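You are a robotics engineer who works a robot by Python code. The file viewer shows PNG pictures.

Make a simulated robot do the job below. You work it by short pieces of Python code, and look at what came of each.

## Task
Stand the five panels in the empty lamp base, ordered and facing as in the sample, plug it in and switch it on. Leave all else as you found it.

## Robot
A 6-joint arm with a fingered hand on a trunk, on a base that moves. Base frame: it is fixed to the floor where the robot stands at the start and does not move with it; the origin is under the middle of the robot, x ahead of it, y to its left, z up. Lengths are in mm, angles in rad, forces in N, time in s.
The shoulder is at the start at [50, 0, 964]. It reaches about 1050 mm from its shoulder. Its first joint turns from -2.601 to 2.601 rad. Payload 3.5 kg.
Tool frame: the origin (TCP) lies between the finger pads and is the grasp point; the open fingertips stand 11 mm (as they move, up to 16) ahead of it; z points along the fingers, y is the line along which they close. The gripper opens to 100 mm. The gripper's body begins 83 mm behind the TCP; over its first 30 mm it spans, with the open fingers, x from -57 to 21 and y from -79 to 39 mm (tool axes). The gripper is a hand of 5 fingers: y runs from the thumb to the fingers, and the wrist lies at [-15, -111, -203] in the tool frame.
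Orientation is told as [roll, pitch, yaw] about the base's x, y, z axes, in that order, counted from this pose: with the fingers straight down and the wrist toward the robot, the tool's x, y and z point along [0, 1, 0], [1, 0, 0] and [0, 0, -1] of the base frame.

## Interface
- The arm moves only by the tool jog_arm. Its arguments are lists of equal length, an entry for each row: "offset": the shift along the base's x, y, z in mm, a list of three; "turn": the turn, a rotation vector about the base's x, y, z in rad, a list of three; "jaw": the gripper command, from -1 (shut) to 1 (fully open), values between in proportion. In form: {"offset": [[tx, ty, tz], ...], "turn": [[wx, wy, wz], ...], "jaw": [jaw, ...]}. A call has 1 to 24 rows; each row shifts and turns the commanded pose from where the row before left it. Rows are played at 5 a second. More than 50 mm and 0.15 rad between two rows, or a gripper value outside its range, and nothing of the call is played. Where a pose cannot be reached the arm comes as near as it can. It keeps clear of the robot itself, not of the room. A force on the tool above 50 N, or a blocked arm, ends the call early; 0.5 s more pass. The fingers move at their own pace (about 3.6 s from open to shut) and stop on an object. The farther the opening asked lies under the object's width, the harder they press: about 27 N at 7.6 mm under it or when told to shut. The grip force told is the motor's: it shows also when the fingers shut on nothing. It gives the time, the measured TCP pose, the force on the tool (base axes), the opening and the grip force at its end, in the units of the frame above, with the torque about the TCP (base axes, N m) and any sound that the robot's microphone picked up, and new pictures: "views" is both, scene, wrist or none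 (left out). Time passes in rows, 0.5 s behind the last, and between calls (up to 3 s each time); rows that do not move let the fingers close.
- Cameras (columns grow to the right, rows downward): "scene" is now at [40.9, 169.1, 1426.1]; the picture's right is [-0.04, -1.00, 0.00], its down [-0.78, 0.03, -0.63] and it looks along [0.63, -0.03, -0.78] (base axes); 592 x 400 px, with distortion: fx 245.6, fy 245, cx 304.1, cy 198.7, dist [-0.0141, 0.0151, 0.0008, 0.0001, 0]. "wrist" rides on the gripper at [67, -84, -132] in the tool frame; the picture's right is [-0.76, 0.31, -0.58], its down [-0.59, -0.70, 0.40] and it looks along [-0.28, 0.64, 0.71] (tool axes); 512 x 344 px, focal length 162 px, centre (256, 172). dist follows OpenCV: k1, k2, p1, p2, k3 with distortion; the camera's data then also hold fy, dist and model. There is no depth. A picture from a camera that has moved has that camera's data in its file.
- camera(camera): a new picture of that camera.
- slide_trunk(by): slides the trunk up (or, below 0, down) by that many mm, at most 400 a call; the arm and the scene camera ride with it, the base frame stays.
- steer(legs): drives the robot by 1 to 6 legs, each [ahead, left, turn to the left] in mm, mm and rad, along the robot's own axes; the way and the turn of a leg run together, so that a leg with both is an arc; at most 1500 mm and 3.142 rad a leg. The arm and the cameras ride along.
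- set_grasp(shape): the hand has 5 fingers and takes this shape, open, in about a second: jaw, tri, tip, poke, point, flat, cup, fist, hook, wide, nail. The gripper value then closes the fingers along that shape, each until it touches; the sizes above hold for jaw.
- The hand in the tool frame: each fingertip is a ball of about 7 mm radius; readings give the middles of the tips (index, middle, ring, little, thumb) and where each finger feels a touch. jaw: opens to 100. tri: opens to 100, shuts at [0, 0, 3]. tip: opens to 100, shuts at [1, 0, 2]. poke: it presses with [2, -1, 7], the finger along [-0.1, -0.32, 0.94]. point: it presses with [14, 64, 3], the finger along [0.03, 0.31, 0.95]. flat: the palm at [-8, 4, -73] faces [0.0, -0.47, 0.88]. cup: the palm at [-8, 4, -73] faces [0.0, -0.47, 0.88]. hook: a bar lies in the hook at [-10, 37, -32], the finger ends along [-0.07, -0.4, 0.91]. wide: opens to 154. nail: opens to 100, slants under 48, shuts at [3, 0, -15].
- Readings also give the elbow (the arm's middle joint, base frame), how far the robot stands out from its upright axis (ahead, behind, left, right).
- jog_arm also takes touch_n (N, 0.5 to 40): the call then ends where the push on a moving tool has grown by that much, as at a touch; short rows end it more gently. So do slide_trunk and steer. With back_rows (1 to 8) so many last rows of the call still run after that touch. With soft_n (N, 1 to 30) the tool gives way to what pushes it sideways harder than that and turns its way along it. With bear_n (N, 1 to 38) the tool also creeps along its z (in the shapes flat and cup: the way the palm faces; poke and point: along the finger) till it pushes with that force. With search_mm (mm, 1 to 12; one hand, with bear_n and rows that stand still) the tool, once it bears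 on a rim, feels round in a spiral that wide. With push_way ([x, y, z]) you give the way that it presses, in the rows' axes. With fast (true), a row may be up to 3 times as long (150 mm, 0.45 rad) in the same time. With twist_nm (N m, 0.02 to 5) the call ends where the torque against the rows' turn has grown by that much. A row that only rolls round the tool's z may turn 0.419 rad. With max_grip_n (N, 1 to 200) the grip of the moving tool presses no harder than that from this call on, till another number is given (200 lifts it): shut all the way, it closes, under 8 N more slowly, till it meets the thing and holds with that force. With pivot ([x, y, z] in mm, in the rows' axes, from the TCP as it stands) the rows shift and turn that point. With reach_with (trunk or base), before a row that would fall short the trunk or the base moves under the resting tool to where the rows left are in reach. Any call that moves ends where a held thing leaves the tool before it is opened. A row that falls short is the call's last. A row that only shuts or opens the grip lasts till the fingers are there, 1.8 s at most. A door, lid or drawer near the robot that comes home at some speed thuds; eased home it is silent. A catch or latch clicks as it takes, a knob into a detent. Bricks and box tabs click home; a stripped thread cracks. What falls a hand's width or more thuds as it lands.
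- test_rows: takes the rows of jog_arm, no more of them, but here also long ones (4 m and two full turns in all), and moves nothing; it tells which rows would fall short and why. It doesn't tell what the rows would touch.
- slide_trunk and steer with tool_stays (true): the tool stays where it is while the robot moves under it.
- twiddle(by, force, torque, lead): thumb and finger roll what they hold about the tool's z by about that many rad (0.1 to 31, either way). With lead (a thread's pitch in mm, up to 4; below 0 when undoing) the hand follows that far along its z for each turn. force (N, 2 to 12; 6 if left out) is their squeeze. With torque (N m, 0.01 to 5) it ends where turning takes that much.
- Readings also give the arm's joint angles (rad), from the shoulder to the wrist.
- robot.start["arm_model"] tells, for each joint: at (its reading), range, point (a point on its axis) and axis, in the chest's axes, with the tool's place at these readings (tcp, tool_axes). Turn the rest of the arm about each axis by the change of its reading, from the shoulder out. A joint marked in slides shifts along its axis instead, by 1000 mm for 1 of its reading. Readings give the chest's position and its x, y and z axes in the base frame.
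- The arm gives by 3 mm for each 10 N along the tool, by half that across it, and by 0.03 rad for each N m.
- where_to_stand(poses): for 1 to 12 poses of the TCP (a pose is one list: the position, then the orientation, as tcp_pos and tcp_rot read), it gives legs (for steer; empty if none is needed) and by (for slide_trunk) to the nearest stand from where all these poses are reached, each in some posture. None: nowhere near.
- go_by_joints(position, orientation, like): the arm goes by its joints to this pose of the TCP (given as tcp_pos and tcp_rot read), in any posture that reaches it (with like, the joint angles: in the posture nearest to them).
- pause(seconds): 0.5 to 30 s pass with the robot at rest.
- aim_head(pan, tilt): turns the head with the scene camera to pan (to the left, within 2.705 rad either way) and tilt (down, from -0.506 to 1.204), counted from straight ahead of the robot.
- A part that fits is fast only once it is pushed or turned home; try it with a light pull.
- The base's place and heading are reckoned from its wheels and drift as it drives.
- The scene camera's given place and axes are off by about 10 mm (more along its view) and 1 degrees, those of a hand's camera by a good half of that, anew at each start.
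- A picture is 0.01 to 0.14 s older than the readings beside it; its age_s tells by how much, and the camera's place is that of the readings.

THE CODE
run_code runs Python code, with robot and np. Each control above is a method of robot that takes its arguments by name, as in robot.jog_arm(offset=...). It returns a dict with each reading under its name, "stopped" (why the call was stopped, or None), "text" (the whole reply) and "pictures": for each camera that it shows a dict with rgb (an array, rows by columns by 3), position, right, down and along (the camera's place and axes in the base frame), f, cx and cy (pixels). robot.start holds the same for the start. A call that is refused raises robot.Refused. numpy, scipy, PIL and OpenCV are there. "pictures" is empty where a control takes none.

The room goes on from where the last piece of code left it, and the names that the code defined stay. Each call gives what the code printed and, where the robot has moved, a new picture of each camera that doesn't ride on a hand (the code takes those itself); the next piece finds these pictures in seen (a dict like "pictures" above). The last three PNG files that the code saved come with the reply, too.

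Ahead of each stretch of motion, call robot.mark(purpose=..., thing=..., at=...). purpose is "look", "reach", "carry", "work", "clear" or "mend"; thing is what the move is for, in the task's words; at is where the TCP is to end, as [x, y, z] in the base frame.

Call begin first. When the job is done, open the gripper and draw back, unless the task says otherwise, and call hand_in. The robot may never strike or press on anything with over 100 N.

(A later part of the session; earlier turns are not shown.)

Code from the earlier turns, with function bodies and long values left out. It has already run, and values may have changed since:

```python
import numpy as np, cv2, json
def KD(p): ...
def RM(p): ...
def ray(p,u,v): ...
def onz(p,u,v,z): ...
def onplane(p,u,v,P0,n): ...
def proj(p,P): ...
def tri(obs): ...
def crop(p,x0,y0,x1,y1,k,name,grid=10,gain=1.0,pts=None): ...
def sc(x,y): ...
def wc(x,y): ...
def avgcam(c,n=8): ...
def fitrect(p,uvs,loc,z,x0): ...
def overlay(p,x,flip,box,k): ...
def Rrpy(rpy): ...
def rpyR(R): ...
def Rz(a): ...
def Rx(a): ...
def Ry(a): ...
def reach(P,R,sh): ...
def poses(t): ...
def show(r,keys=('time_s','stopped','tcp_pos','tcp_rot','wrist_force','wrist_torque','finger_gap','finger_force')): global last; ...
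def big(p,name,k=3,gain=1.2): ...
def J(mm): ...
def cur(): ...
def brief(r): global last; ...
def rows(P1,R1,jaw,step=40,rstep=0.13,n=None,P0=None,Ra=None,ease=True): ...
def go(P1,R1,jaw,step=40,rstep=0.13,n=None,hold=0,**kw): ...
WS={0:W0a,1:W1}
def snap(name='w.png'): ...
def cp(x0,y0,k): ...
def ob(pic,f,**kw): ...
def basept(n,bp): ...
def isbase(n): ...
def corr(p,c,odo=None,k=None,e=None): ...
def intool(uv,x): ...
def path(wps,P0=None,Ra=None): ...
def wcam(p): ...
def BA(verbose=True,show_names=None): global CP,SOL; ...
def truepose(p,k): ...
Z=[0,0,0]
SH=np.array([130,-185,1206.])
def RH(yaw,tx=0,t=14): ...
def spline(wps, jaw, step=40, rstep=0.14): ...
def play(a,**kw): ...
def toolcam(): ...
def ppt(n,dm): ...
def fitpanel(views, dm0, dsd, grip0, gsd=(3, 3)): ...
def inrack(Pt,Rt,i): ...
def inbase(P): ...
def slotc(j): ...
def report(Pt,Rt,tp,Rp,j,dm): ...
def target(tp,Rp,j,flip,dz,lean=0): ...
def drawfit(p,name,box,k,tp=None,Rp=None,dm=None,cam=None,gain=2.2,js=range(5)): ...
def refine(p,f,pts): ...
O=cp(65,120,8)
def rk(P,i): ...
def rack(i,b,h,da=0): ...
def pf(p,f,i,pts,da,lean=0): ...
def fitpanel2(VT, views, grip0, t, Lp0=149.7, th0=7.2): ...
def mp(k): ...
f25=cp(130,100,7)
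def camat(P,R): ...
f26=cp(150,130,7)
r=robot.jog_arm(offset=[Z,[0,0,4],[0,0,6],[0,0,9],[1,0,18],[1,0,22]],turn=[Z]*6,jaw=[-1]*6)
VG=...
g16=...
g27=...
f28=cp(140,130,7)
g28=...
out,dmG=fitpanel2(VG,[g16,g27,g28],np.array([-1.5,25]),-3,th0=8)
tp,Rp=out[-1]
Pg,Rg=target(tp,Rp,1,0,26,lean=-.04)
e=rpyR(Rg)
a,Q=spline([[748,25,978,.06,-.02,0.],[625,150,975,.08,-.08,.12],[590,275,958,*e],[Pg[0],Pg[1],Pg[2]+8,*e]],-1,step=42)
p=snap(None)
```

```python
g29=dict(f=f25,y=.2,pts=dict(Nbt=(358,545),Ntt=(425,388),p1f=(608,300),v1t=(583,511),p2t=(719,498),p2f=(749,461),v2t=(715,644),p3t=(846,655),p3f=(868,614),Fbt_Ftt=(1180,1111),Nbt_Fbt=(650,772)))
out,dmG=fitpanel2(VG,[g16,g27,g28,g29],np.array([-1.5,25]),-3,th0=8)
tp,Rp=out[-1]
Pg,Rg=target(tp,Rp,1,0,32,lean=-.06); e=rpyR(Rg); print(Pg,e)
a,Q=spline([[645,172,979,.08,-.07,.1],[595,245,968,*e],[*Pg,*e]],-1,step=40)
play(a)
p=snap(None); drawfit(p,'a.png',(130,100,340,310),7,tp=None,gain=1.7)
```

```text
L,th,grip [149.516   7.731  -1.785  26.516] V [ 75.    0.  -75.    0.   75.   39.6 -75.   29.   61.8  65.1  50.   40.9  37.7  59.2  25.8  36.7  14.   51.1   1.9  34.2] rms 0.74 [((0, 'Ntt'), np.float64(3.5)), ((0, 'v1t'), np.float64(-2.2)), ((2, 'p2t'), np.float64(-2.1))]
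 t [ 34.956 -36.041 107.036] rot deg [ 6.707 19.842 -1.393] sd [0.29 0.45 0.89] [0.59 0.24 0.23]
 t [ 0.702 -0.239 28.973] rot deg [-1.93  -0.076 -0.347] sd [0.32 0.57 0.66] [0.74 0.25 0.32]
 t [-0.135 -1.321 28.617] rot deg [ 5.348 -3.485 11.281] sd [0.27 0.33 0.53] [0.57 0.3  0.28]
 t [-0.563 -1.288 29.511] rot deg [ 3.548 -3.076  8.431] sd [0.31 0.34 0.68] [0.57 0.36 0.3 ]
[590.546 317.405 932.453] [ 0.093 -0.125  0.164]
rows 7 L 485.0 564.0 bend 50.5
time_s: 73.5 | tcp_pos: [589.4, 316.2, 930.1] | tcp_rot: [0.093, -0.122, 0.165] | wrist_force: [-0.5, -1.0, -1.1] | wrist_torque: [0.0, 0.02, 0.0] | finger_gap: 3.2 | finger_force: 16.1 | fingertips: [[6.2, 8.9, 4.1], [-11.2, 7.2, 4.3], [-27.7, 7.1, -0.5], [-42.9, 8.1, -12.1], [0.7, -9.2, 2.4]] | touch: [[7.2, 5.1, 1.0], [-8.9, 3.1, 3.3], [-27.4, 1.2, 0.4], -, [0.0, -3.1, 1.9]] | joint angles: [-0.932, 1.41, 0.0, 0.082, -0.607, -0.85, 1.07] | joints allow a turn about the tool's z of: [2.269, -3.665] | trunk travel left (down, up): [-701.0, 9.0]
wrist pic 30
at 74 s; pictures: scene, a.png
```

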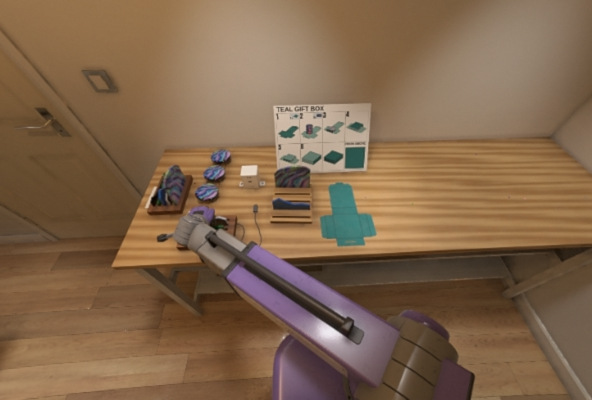

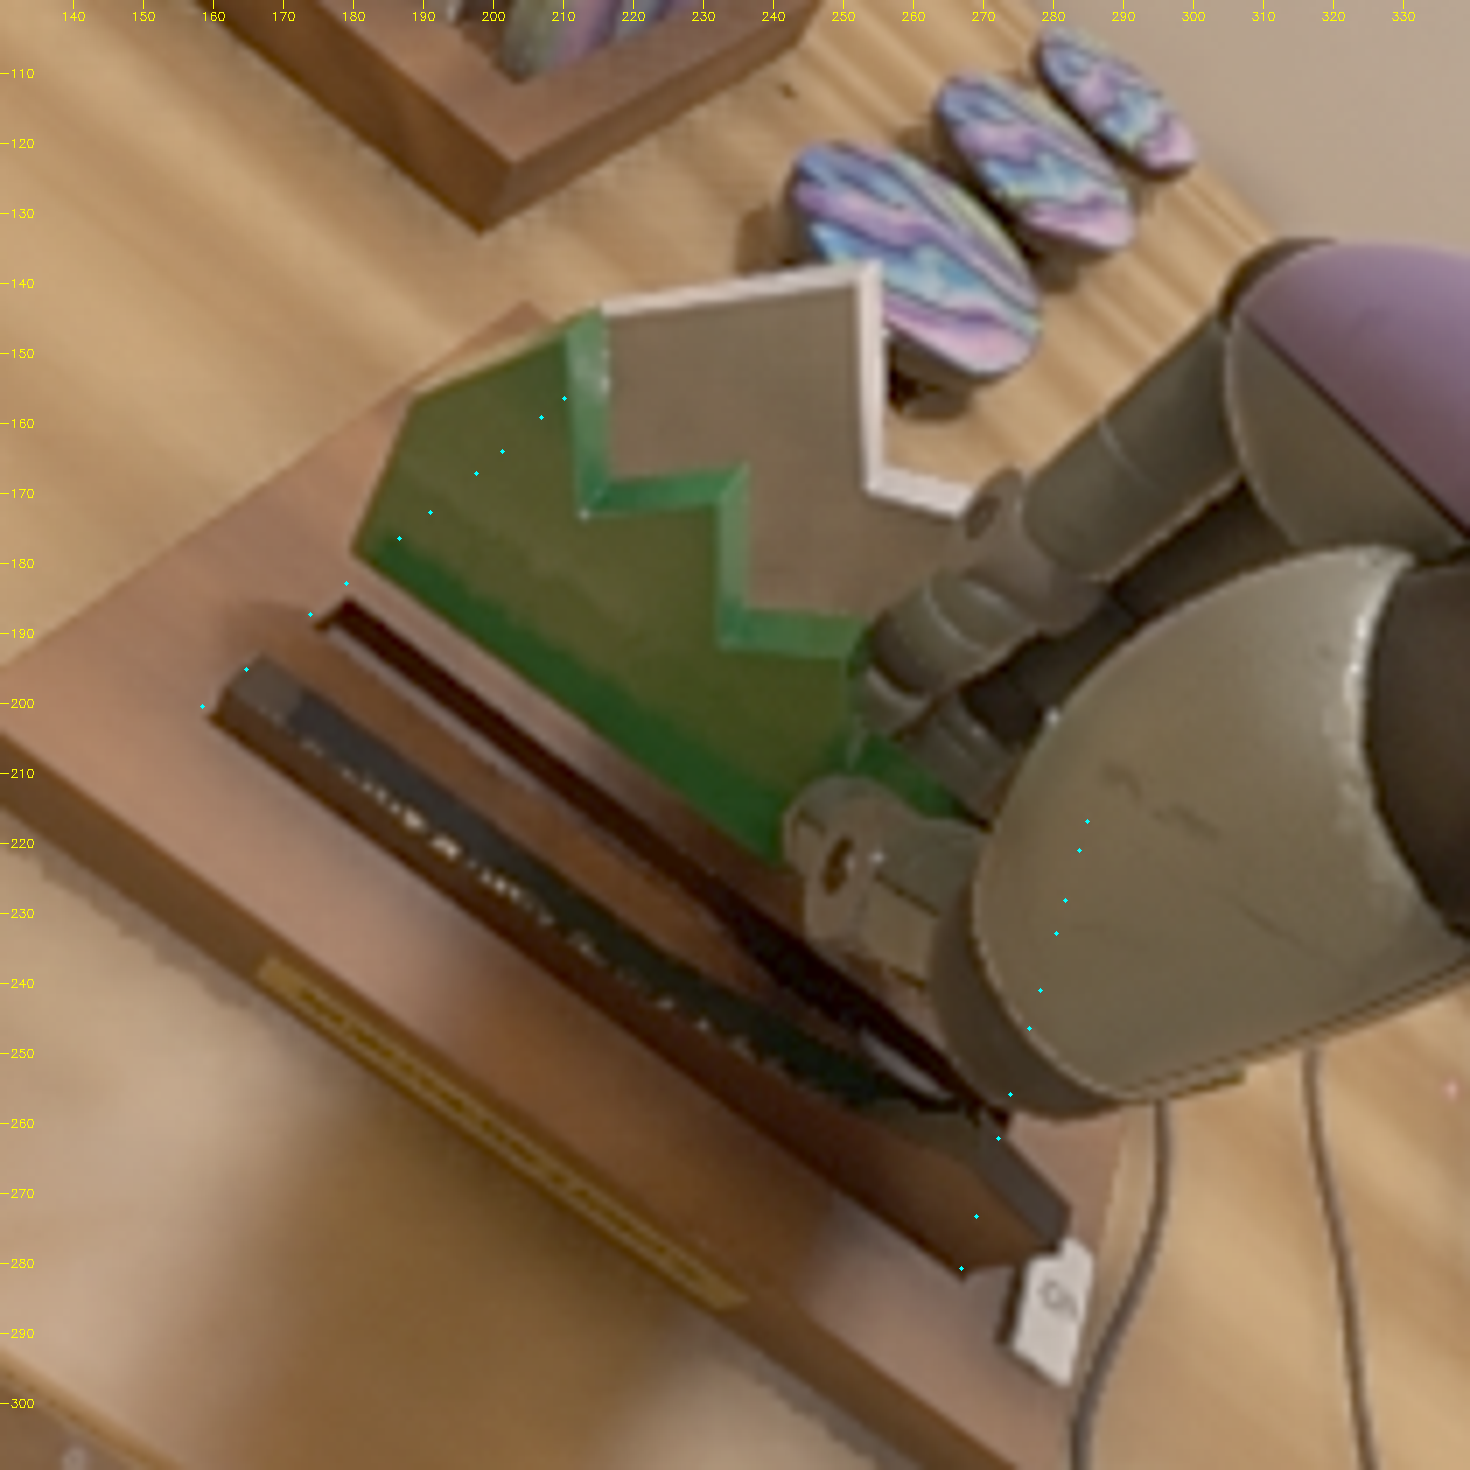

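```python
g30=dict(f=f25,y=.2,pts=dict(Nbt=(349,553),Ntt=(411,407),p1t=(566,338),p1f=(601,307),v1t=(578,519),p2t=(716,503),p2f=(749,465),v2t=(715,648),p3t=(846,660),p3f=(868,618),Fbt_Ftt=(1180,1096),Ftt=(1244,1081),Nbt_Fbt=(560,709),Nbt_Fbt_2=(750,850)))
out,dmG=fitpanel2(VG,[g16,g27,g28,g29,g30],np.array([-1.5,25]),-3,th0=8)
tp,Rp=out[-1]
P,R=refine(WS[30],f25,dict(s1Lb=(349,594),s1Lf=(312,626),s0Lf=(205,719),s0Rf=(963,1280),b_BL=(526,299),btnFR=(1066,1387),btnFL=(1011,1350),btnBR=(1094,1256),pink=(1451,1089)))
report(P,R,tp,Rp,1,dmG)
cw=camat(P,R)
print('white peak',inbase(onz(cw,*f25(856,282),871-11+102.5)),'dark top',inbase(onz(cw,*f25(225,688),871-11+23.2)))
big(WS[30],'w.png')
```

```text
L,th,grip [149.41    7.699  -1.764  26.702] V [ 75.    0.  -75.    0.   75.   39.3 -75.   29.2  61.8  65.1  50.   40.8  37.7  59.2  25.8  36.6  13.8  51.    1.8  34.1] rms 0.73 [((0, 'Ntt'), np.float64(3.5)), ((0, 'v1t'), np.float64(-2.1)), ((2, 'p2t'), np.float64(-2.3))]
 t [ 34.971 -35.924 107.077] rot deg [ 6.584 19.854 -1.319] sd [0.28 0.44 0.88] [0.58 0.24 0.22]
 t [ 0.725 -0.082 29.029] rot deg [-2.046 -0.058 -0.314] sd [0.31 0.55 0.64] [0.72 0.25 0.31]
 t [-0.089 -1.344 28.63 ] rot deg [ 5.447 -3.494 11.351] sd [0.27 0.32 0.52] [0.56 0.29 0.27]
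 t [-0.513 -1.301 29.614] rot deg [ 3.662 -3.053  8.501] sd [0.31 0.33 0.66] [0.56 0.35 0.29]
 t [-0.599 -1.232 29.559] rot deg [ 3.81  -2.816  6.507] sd [0.29 0.3  0.56] [0.5  0.31 0.26]
refine [ 0.142  0.216 -0.824  0.001  0.     0.001] rms px 0.26
  end 1 [-3.705 73.705 28.97 ]
  end -1 [  1.584 -75.611  28.581]
  up [-0.053 -0.004  0.999]
white peak [17.44  41.736 91.415] dark top [-48.18   74.156  12.115]
at 74 s; pictures: w.png
```

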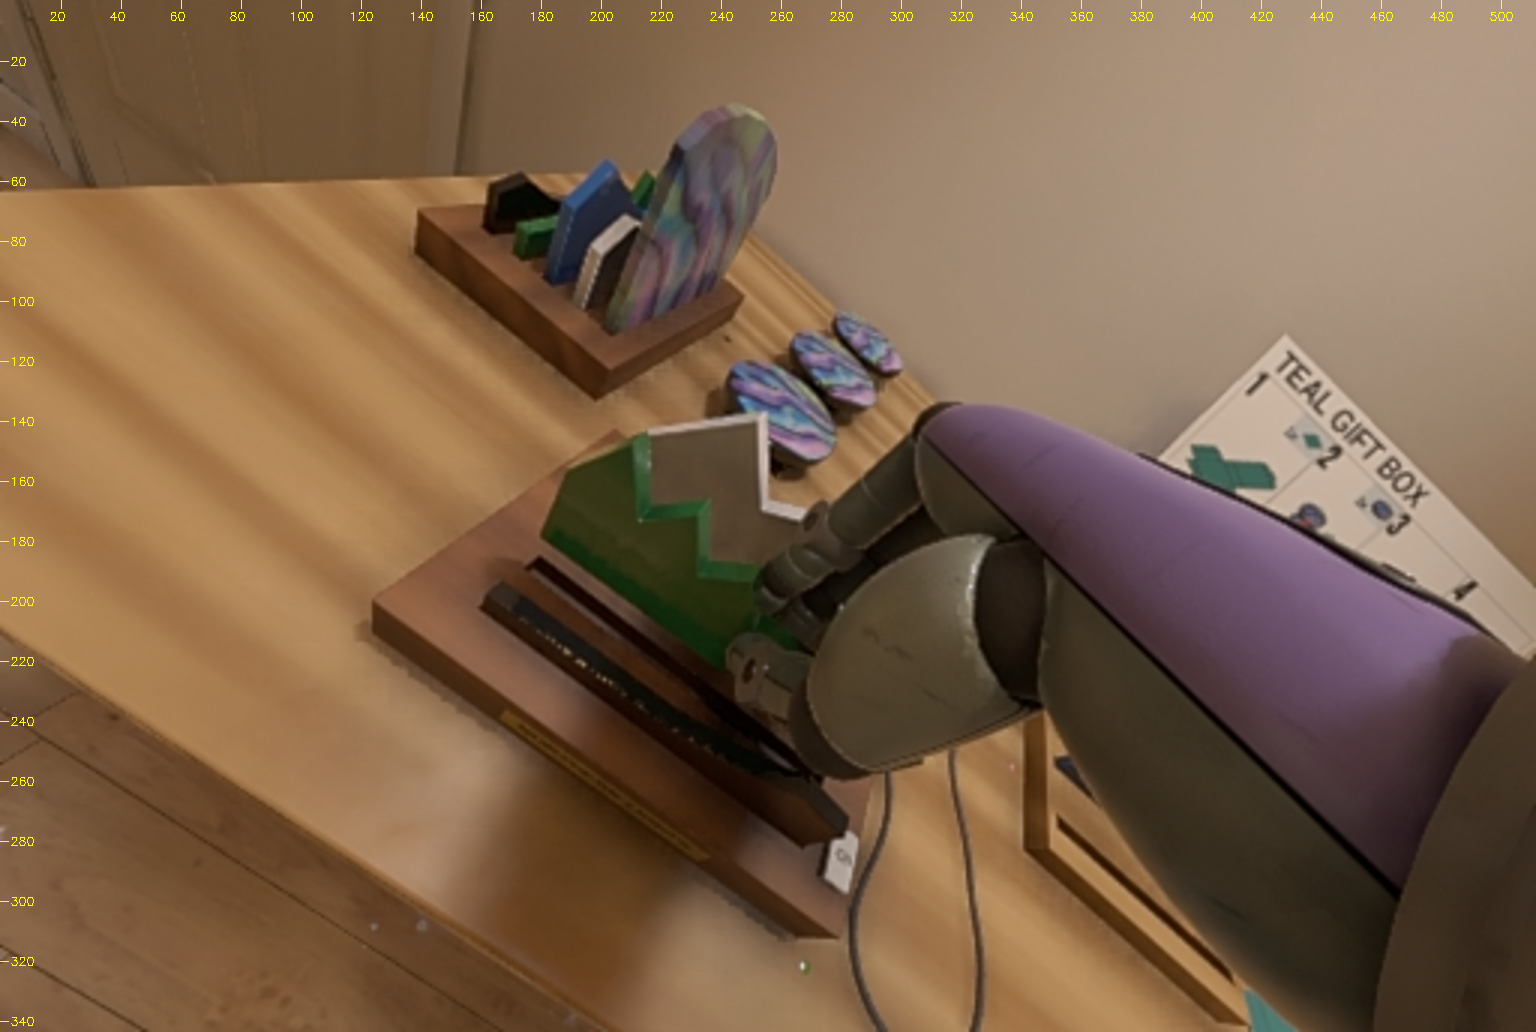

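```python
Pg,Rg=target(tp,Rp,1,0,3.5,lean=-.06)
r=robot.jog_arm(**rows(Pg,Rz(-.005)@Rg,-1,n=4,P0=P,Ra=R)); brief(r)
p=snap(None); crop(p,150,135,320,295,9,'a.png',gain=1.9)
```

```text
time_s: 74.7 | tcp_pos: [588.7, 316.6, 905.5] | tcp_rot: [0.087, -0.129, 0.125] | wrist_force: [-0.5, 0.0, -1.0] | wrist_torque: [0.0, -0.03, -0.01] | finger_gap: 3.2 | finger_force: 15.4 | fingertips: [[6.2, 8.9, 4.1], [-9.3, 7.9, 4.4], [-27.6, 6.7, 0.7], [-42.9, 8.1, -12.1], [0.7, -9.2, 2.4]] | touch: [[6.1, 4.7, 1.7], [-10.3, 3.4, 3.0], [-26.5, 1.0, 0.1], -, [0.3, -4.6, 1.6]] | joint angles: [-0.942, 1.367, 0.0, 0.089, -0.663, -0.843, 1.159] | joints allow a turn about the tool's z of: [2.269, -3.665] | trunk travel left (down, up): [-701.0, 9.0]
wrist pic 31
at 75 s; pictures: scene, a.png
```

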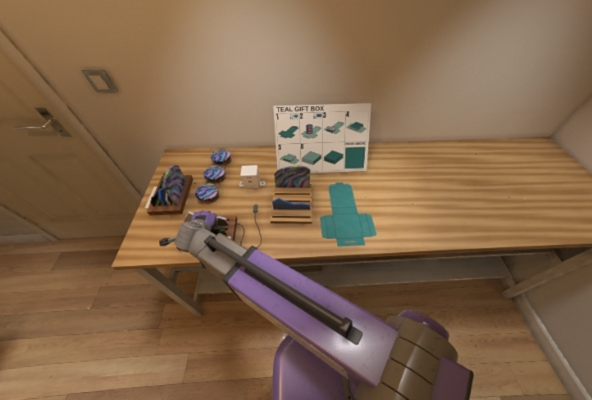

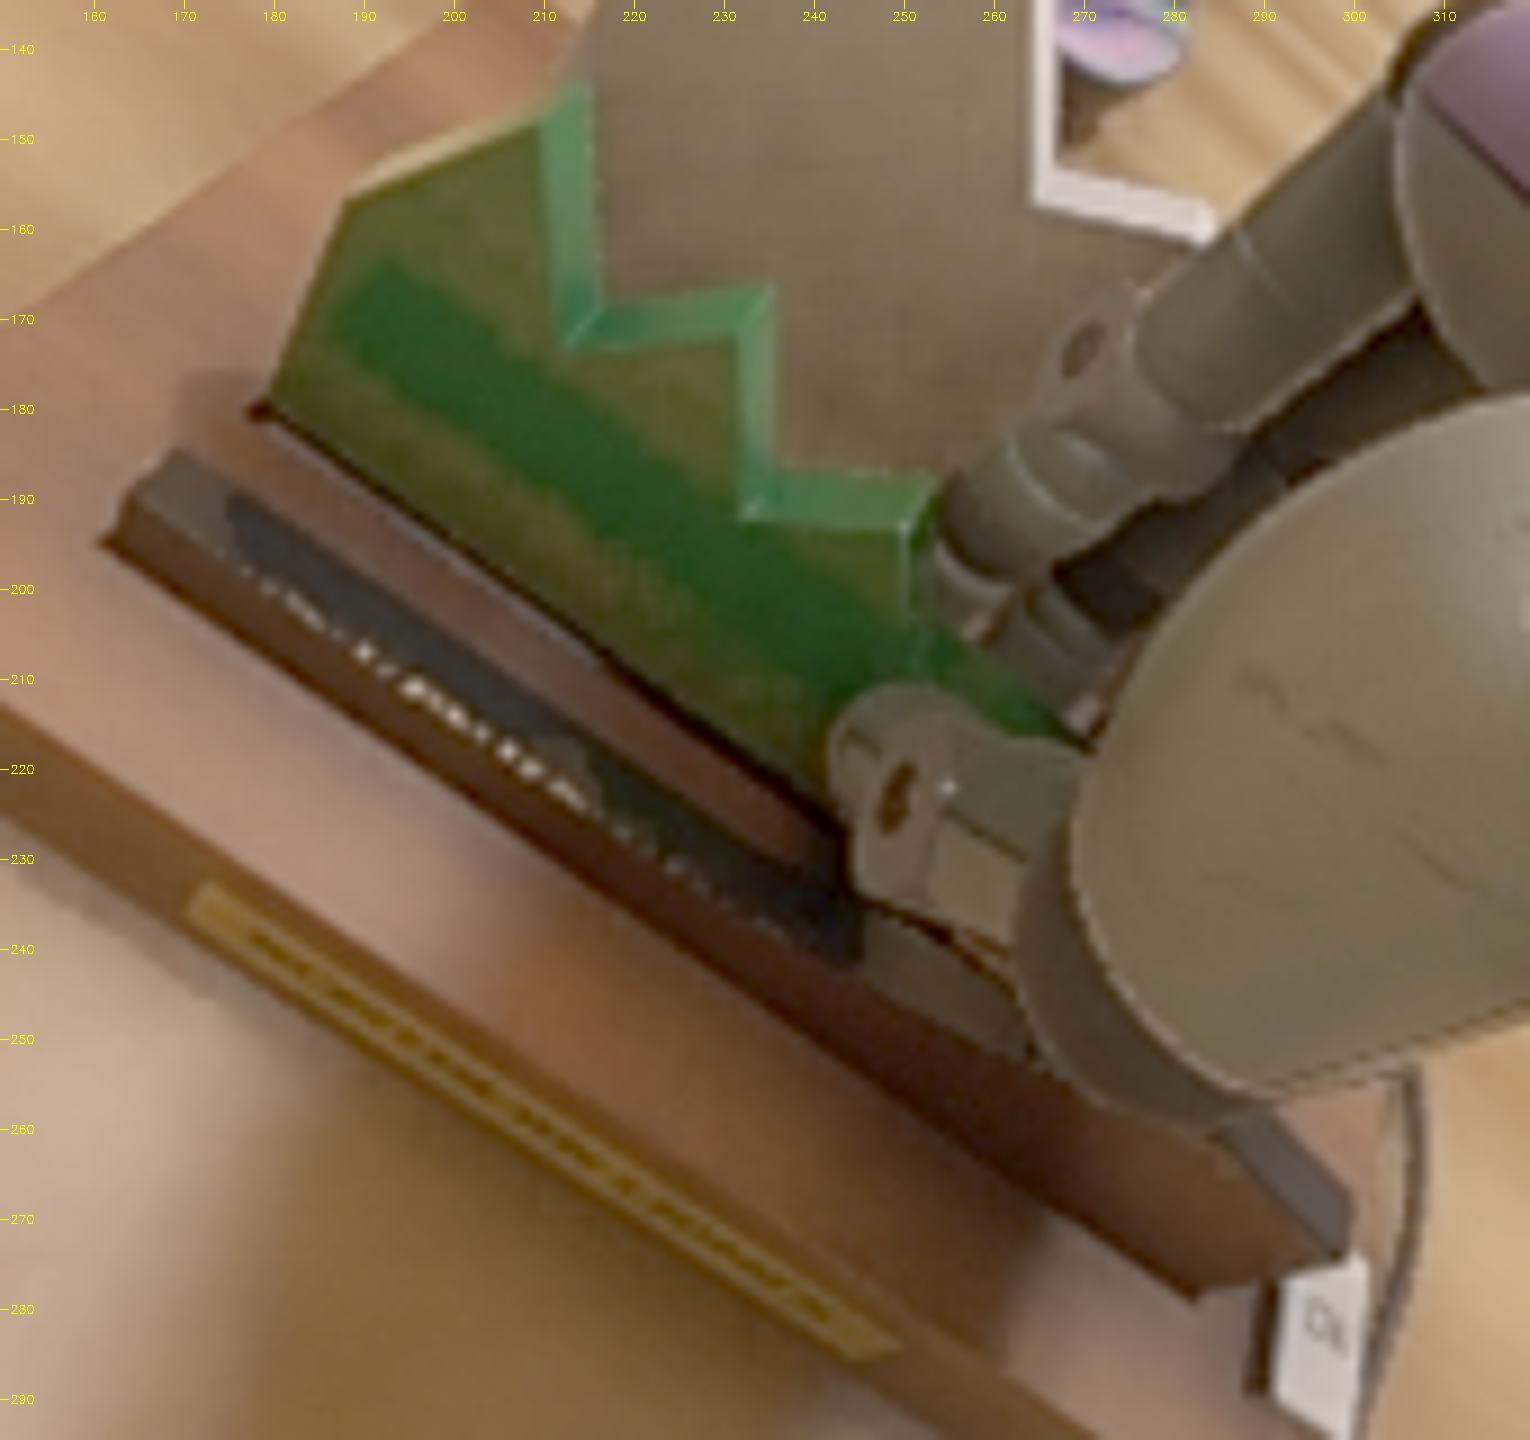

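```python
f31=cp(150,135,9)
g31=dict(f=f31,y=.1,pts=dict(Nbt=(263,401),Ntt=(341,204),p1t=(538,121),p1f=(588,81),v1t=(559,353),p2t=(737,333),p2f=(777,280),v2t=(737,521),p3t=(903,534),p3f=(936,478),Ftt=(1408,1062),Nbt_Fbt=(600,652),Nbt_Fbt_2=(800,795)))
out,dmG=fitpanel2(VG,[g16,g27,g28,g29,g30,g31],np.array([-1.5,25]),-3,th0=8)
tp,Rp=out[-1]
P,R=refine(WS[31],f31,dict(s1Lf=(242,414),s0Lf=(93,544),s0Rf=(1196,1306),btnFL=(1271,1402),btnBR=(1372,1268)))
report(P,R,tp,Rp,1,dmG)
```

```text
L,th,grip [149.211   7.735  -1.927  27.036] V [ 75.    0.  -75.    0.   75.   39.3 -75.   29.3  61.8  65.1  49.9  40.9  37.6  59.2  25.7  36.6  13.6  51.    1.8  34.2] rms 0.74 [((0, 'Ntt'), np.float64(3.5)), ((0, 'v1t'), np.float64(-2.1)), ((0, 'p3t'), np.float64(2.0)), ((2, 'p2t'), np.float64(-2.5))]
 t [ 35.046 -35.963 107.104] rot deg [ 6.642 19.832 -1.316] sd [0.28 0.44 0.87] [0.57 0.23 0.22]
 t [ 0.812 -0.05  29.306] rot deg [-1.907 -0.039 -0.308] sd [0.32 0.55 0.63] [0.7  0.25 0.31]
 t [-0.046 -1.335 28.685] rot deg [ 5.502 -3.602 11.445] sd [0.27 0.32 0.53] [0.55 0.29 0.27]
 t [-0.425 -1.28  29.842] rot deg [ 3.759 -3.076  8.621] sd [0.31 0.33 0.65] [0.55 0.35 0.29]
 t [-0.561 -1.217 29.688] rot deg [ 3.877 -2.895  6.605] sd [0.29 0.3  0.56] [0.49 0.3  0.25]
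 t [ 0.076 -1.428 30.226] rot deg [ 4.469 -2.477  5.92 ] sd [0.3  0.36 0.58] [0.52 0.35 0.34]
refine [ 2.4    0.453 -1.436  0.001 -0.001  0.002] rms px 0.41
  end 1 [ 0.129 74.743  3.085]
  end -1 [  1.197 -74.464   2.807]
  up [-0.05  -0.002  0.999]
at 75 s; pictures: none, as the robot has not moved
```

```python
r=robot.jog_arm(offset=[[-.7,0,-1]]+[[0,0,-1.6]]*5,turn=[[0,0,-.008]]+[Z]*5,jaw=[-1]*6,touch_n=4); brief(r)
p=snap(None); crop(p,150,105,320,295,8,'a.png',gain=1.9); report(*cur(),tp,Rp,1,dmG)
```

```text
time_s: 76.2 | tcp_pos: [587.9, 317.4, 896.2] | tcp_rot: [0.087, -0.129, 0.117] | wrist_force: [0.8, 2.5, 0.4] | wrist_torque: [-0.07, -0.05, -0.03] | finger_gap: 3.2 | finger_force: 16.2 | fingertips: [[6.2, 8.9, 4.1], [-10.2, 6.7, 3.0], [-27.1, 5.9, -0.2], [-42.9, 8.1, -12.1], [0.7, -9.2, 2.4]] | touch: [[7.0, 4.6, 2.7], [-9.6, 3.0, 4.1], [-26.7, 0.4, 0.2], -, [-0.2, -4.4, 1.6]] | joint angles: [-0.946, 1.353, 0.0, 0.093, -0.677, -0.84, 1.18] | joints allow a turn about the tool's z of: [2.094, -3.665] | trunk travel left (down, up): [-701.0, 9.0]
wrist pic 32
  end 1 [-2.277 75.085 -4.889]
  end -1 [ -2.758 -74.125  -4.958]
  up [-0.049 -0.     0.999]
at 76 s; pictures: scene, a.png
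```

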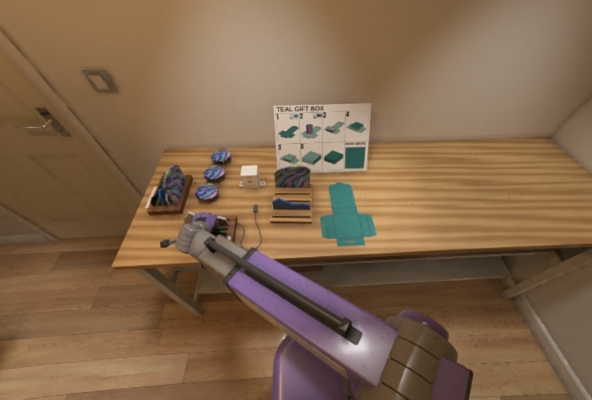

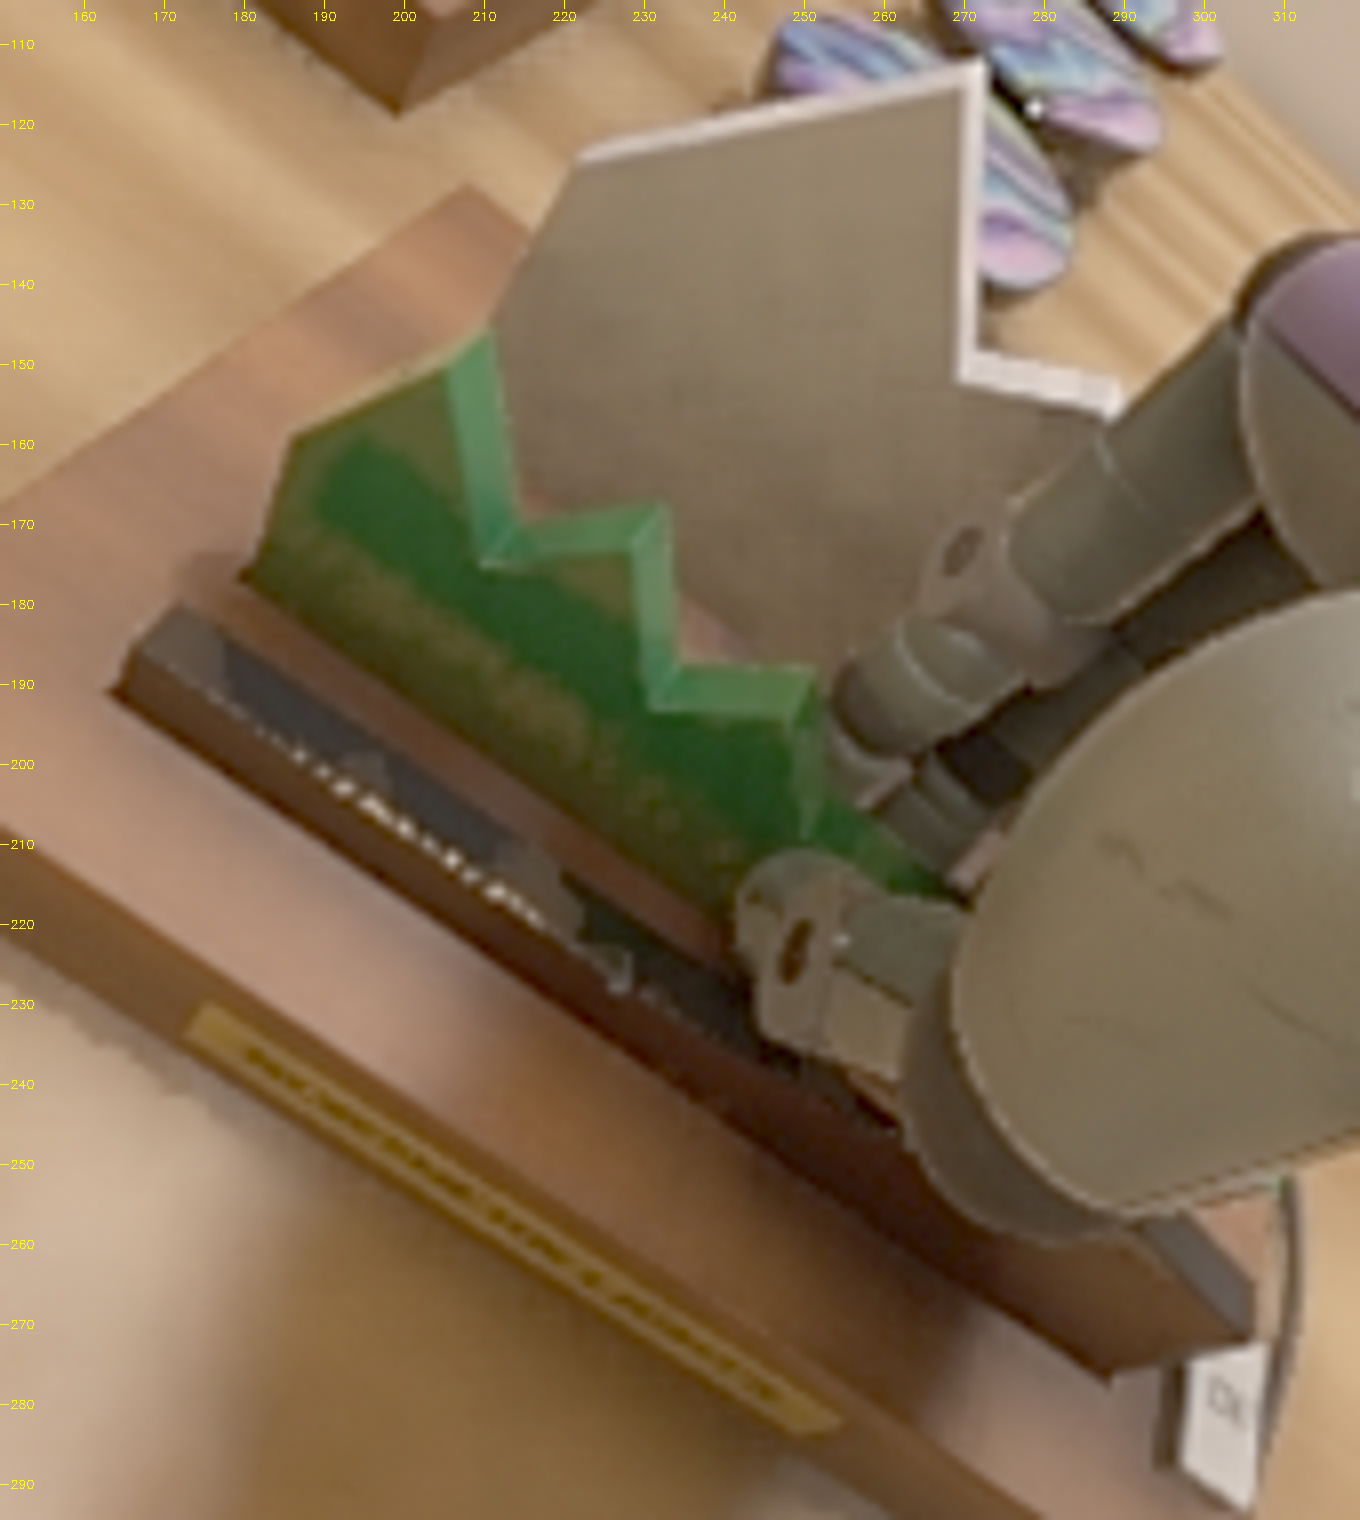

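```python
f32=cp(150,105,8)
g32=dict(f=f32,y=.1,pts=dict(Ntt=(288,438),p1t=(445,362),p1f=(494,321),v1t=(476,571),p2t=(628,551),p2f=(668,500),v2t=(646,714),p3t=(788,723),p3f=(816,668)))
out,dmG=fitpanel2(VG,[g16,g27,g28,g29,g30,g31,g32],np.array([-1.5,25]),-3,th0=8)
tp,Rp=out[-1]
P,R=refine(WS[32],f32,dict(s1Lf=(233,579),s0Lf=(103,695),s0Rf=(1110,1389),btnFL=(1177,1469),btnBR=(1272,1336),btnFR=(1254,1517),b_BL=(470,182)))
report(P,R,tp,Rp,1,dmG)
crop(WS[32],280,235,325,275,20,'a.png',gain=1.9,grid=5); crop(WS[31],280,235,325,275,20,'b.png',gain=1.9,grid=5)
crop(seen['scene'],190,200,250,255,16,'c.png',gain=1.6)
```

```text
L,th,grip [149.252   7.801  -1.94   27.072] V [ 75.    0.  -75.    0.   75.   39.3 -75.   29.3  61.8  65.2  49.9  40.7  37.7  59.2  25.6  36.5  13.6  51.    1.8  34.2] rms 0.74 [((0, 'Ntt'), np.float64(3.5)), ((0, 'v1t'), np.float64(-2.3)), ((0, 'p3t'), np.float64(2.0)), ((1, 'v1t'), np.float64(2.1)), ((2, 'p2t'), np.float64(-2.5))]
 t [ 35.038 -35.932 107.195] rot deg [ 6.635 19.835 -1.318] sd [0.28 0.44 0.87] [0.57 0.23 0.22]
 t [ 0.786  0.031 29.392] rot deg [-1.924 -0.033 -0.312] sd [0.31 0.54 0.63] [0.7  0.25 0.31]
 t [-0.074 -1.273 28.754] rot deg [ 5.508 -3.616 11.458] sd [0.27 0.32 0.52] [0.55 0.29 0.27]
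 t [-0.455 -1.215 29.926] rot deg [ 3.77  -3.083  8.636] sd [0.31 0.33 0.64] [0.55 0.35 0.29]
 t [-0.598 -1.146 29.772] rot deg [ 3.876 -2.904  6.614] sd [0.28 0.3  0.55] [0.49 0.3  0.25]
 t [ 0.037 -1.348 30.315] rot deg [ 4.462 -2.487  5.928] sd [0.3  0.36 0.58] [0.52 0.34 0.34]
 t [-1.135 -1.699 29.362] rot deg [ 2.192 -5.187  6.387] sd [0.48 0.88 0.69] [1.03 0.63 0.59]
refine [ 2.28   0.17  -0.299  0.003 -0.     0.001] rms px 0.54
  end 1 [ 0.77  73.941 -7.522]
  end -1 [ -1.709 -75.169  -1.484]
  up [-0.091  0.042  0.995]
at 76 s; pictures: a.png, b.png, c.png
```

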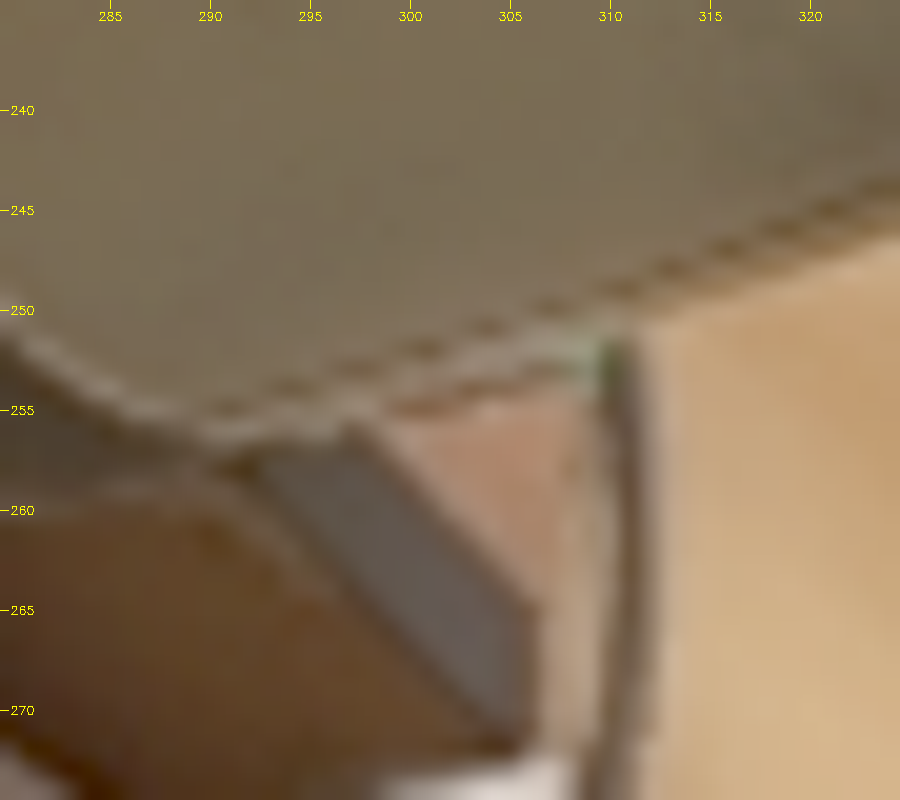

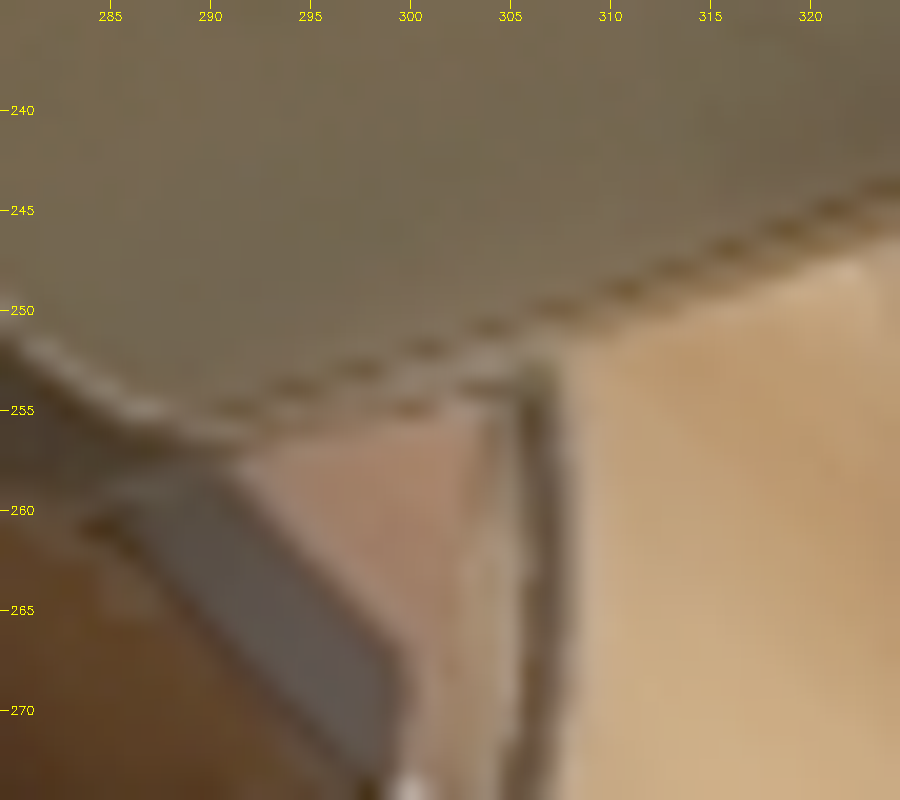

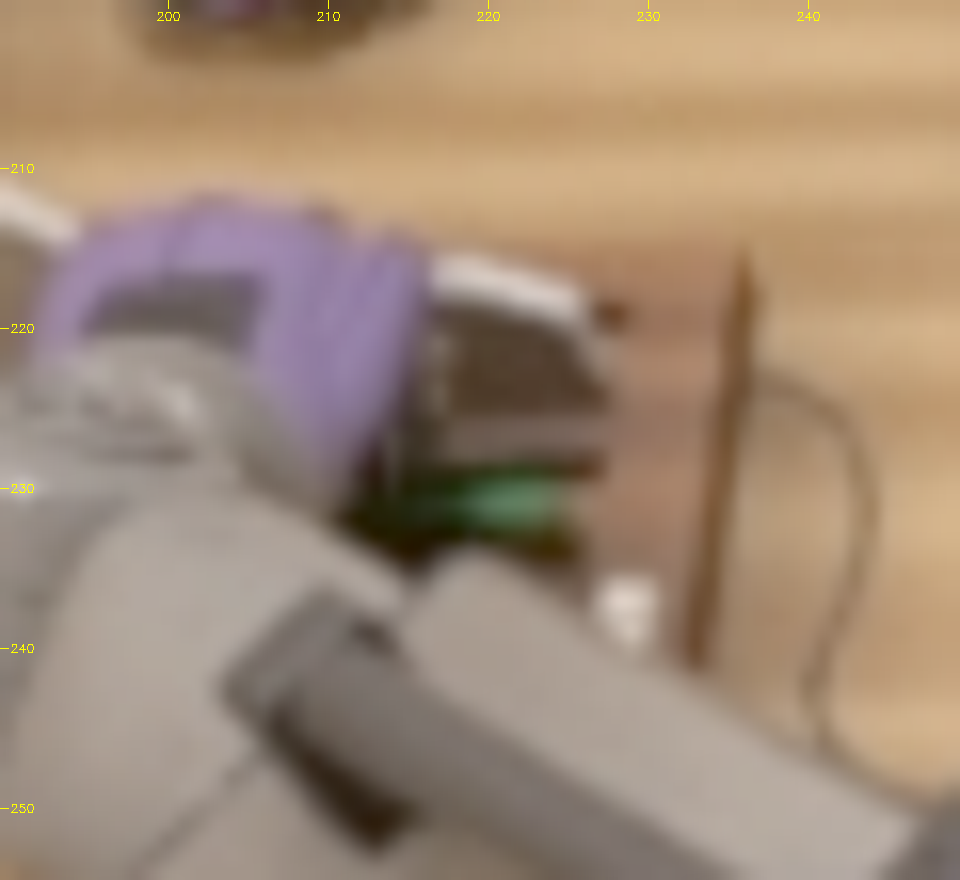

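```python
r=robot.jog_arm(offset=[[0,1.2,0],[0,0,-.5],[0,0,-1],[0,0,-1.5]],turn=[[.012,0,0]]*3+[Z],jaw=[-1]*4,touch_n=5); brief(r)
p=snap(None); crop(p,150,105,320,295,8,'a.png',gain=1.9); report(*cur(),tp,Rp,1,dmG)
```

```text
time_s: 77.6 | tcp_pos: [587.9, 318.4, 892.6] | tcp_rot: [0.126, -0.135, 0.116] | wrist_force: [1.0, 0.6, 0.7] | wrist_torque: [0.03, -0.05, 0.03] | finger_gap: 3.2 | finger_force: 16.1 | fingertips: [[6.1, 8.6, 2.1], [-10.2, 6.7, 3.0], [-27.2, 7.5, 0.0], [-42.9, 8.1, -12.1], [0.0, -9.8, 1.4]] | touch: [[7.3, 3.9, 2.2], [-9.9, 3.6, 2.4], [-26.8, 0.6, -0.3], -, [-0.5, -4.8, 2.1]] | joint angles: [-0.939, 1.342, 0.0, 0.089, -0.675, -0.799, 1.206] | joints allow a turn about the tool's z of: [2.269, -0.524] | trunk travel left (down, up): [-701.0, 9.0]
wrist pic 33
  end 1 [-1.706 75.939 -8.045]
  end -1 [ -3.66  -73.299  -7.393]
  up [-0.093  0.006  0.996]
at 78 s; pictures: scene, a.png
```

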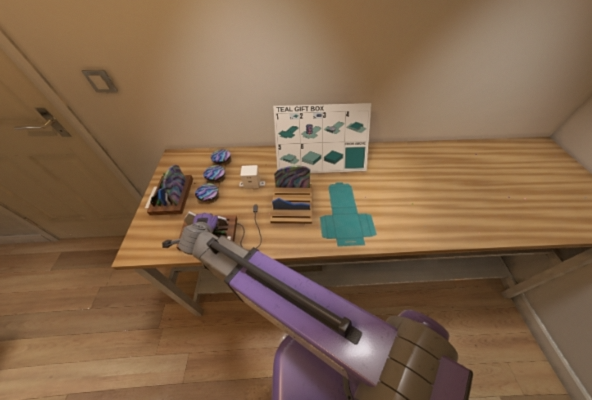

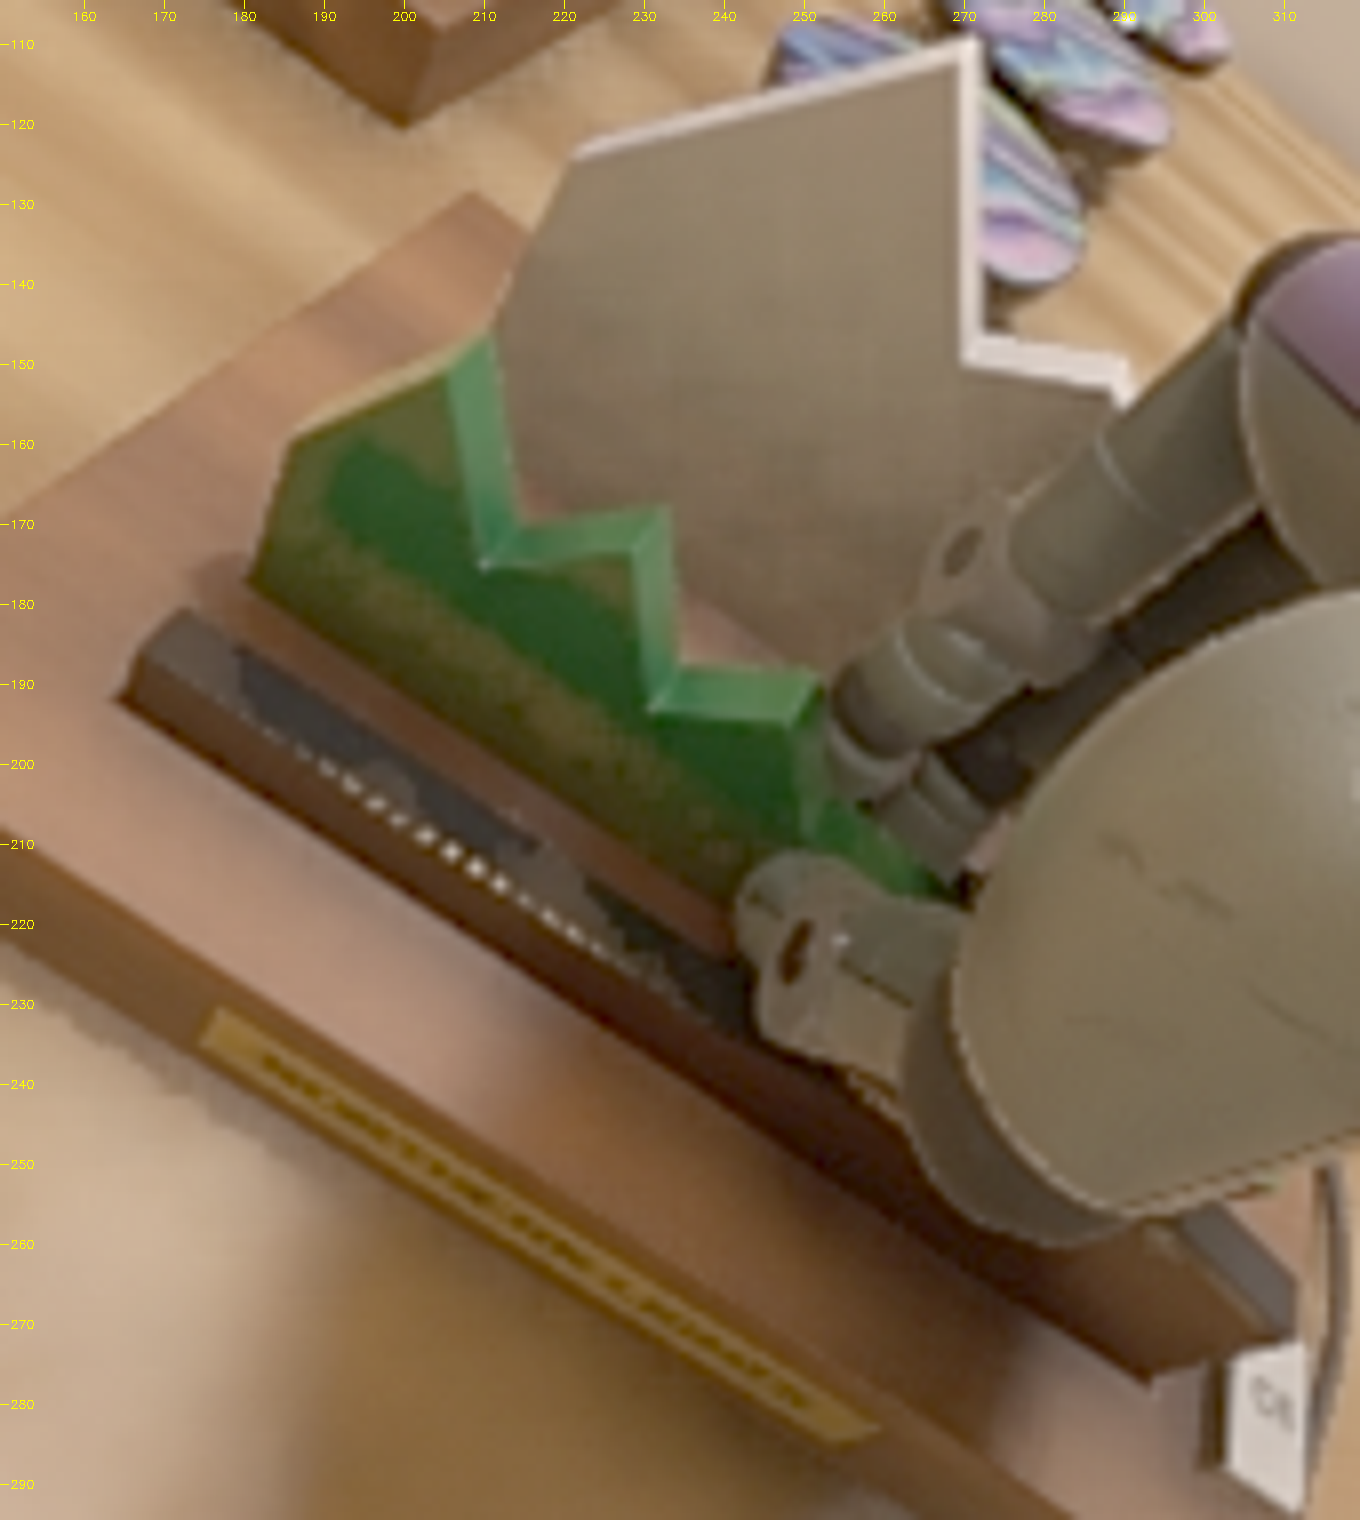

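```python
r=robot.jog_arm(offset=[[1.3,-.4,-1.8]],turn=[Z],jaw=[-1]); brief(r)
robot.mark(purpose='clear',thing='green panel',at=[587,316,945])
r=robot.jog_arm(offset=[Z,Z,[0,0,1.5],[0,0,5],[0,0,12],[-1,-1,16],[-1,-1,20]],turn=[Z]*7,jaw=[J(14)]*4+[J(18)]*3); brief(r)
p=snap(None); drawfit(p,'a.png',(130,110,320,310),8,gain=1.8)
```

```text
time_s: 78.0 | tcp_pos: [588.5, 317.1, 891.6] | tcp_rot: [0.126, -0.135, 0.116] | wrist_force: [-0.1, 0.1, 1.3] | wrist_torque: [-0.02, 0.01, 0.0] | finger_gap: 3.2 | finger_force: 16.2 | fingertips: [[6.1, 8.6, 2.1], [-10.2, 6.7, 3.0], [-27.2, 7.5, 0.0], [-42.9, 8.1, -12.1], [0.0, -9.8, 1.4]] | touch: [[6.7, 4.5, 2.4], [-9.4, 2.0, 3.2], [-26.8, 1.3, -0.2], -, [0.4, -4.6, 1.8]] | joint angles: [-0.937, 1.339, 0.0, 0.089, -0.675, -0.796, 1.206] | joints allow a turn about the tool's z of: [2.269, -0.524] | trunk travel left (down, up): [-701.0, 9.0]
time_s: 80.7 | tcp_pos: [588.5, 314.6, 946.1] | tcp_rot: [0.126, -0.135, 0.116] | wrist_force: [-0.9, 0.3, 0.0] | wrist_torque: [-0.02, 0.0, -0.01] | finger_gap: 18.9 | finger_force: 0.0 | fingertips: [[5.9, 16.0, 3.5], [-11.3, 16.5, 3.9], [-26.9, 16.7, 0.8], [-43.1, 19.4, -11.9], [-0.1, -17.1, 2.3]] | joint angles: [-0.939, 1.433, 0.0, 0.077, -0.625, -0.871, 1.131] | joints allow a turn about the tool's z of: [2.269, -3.665] | trunk travel left (down, up): [-701.0, 9.0]
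wrist pic 34
at 81 s; pictures: scene, a.png
```

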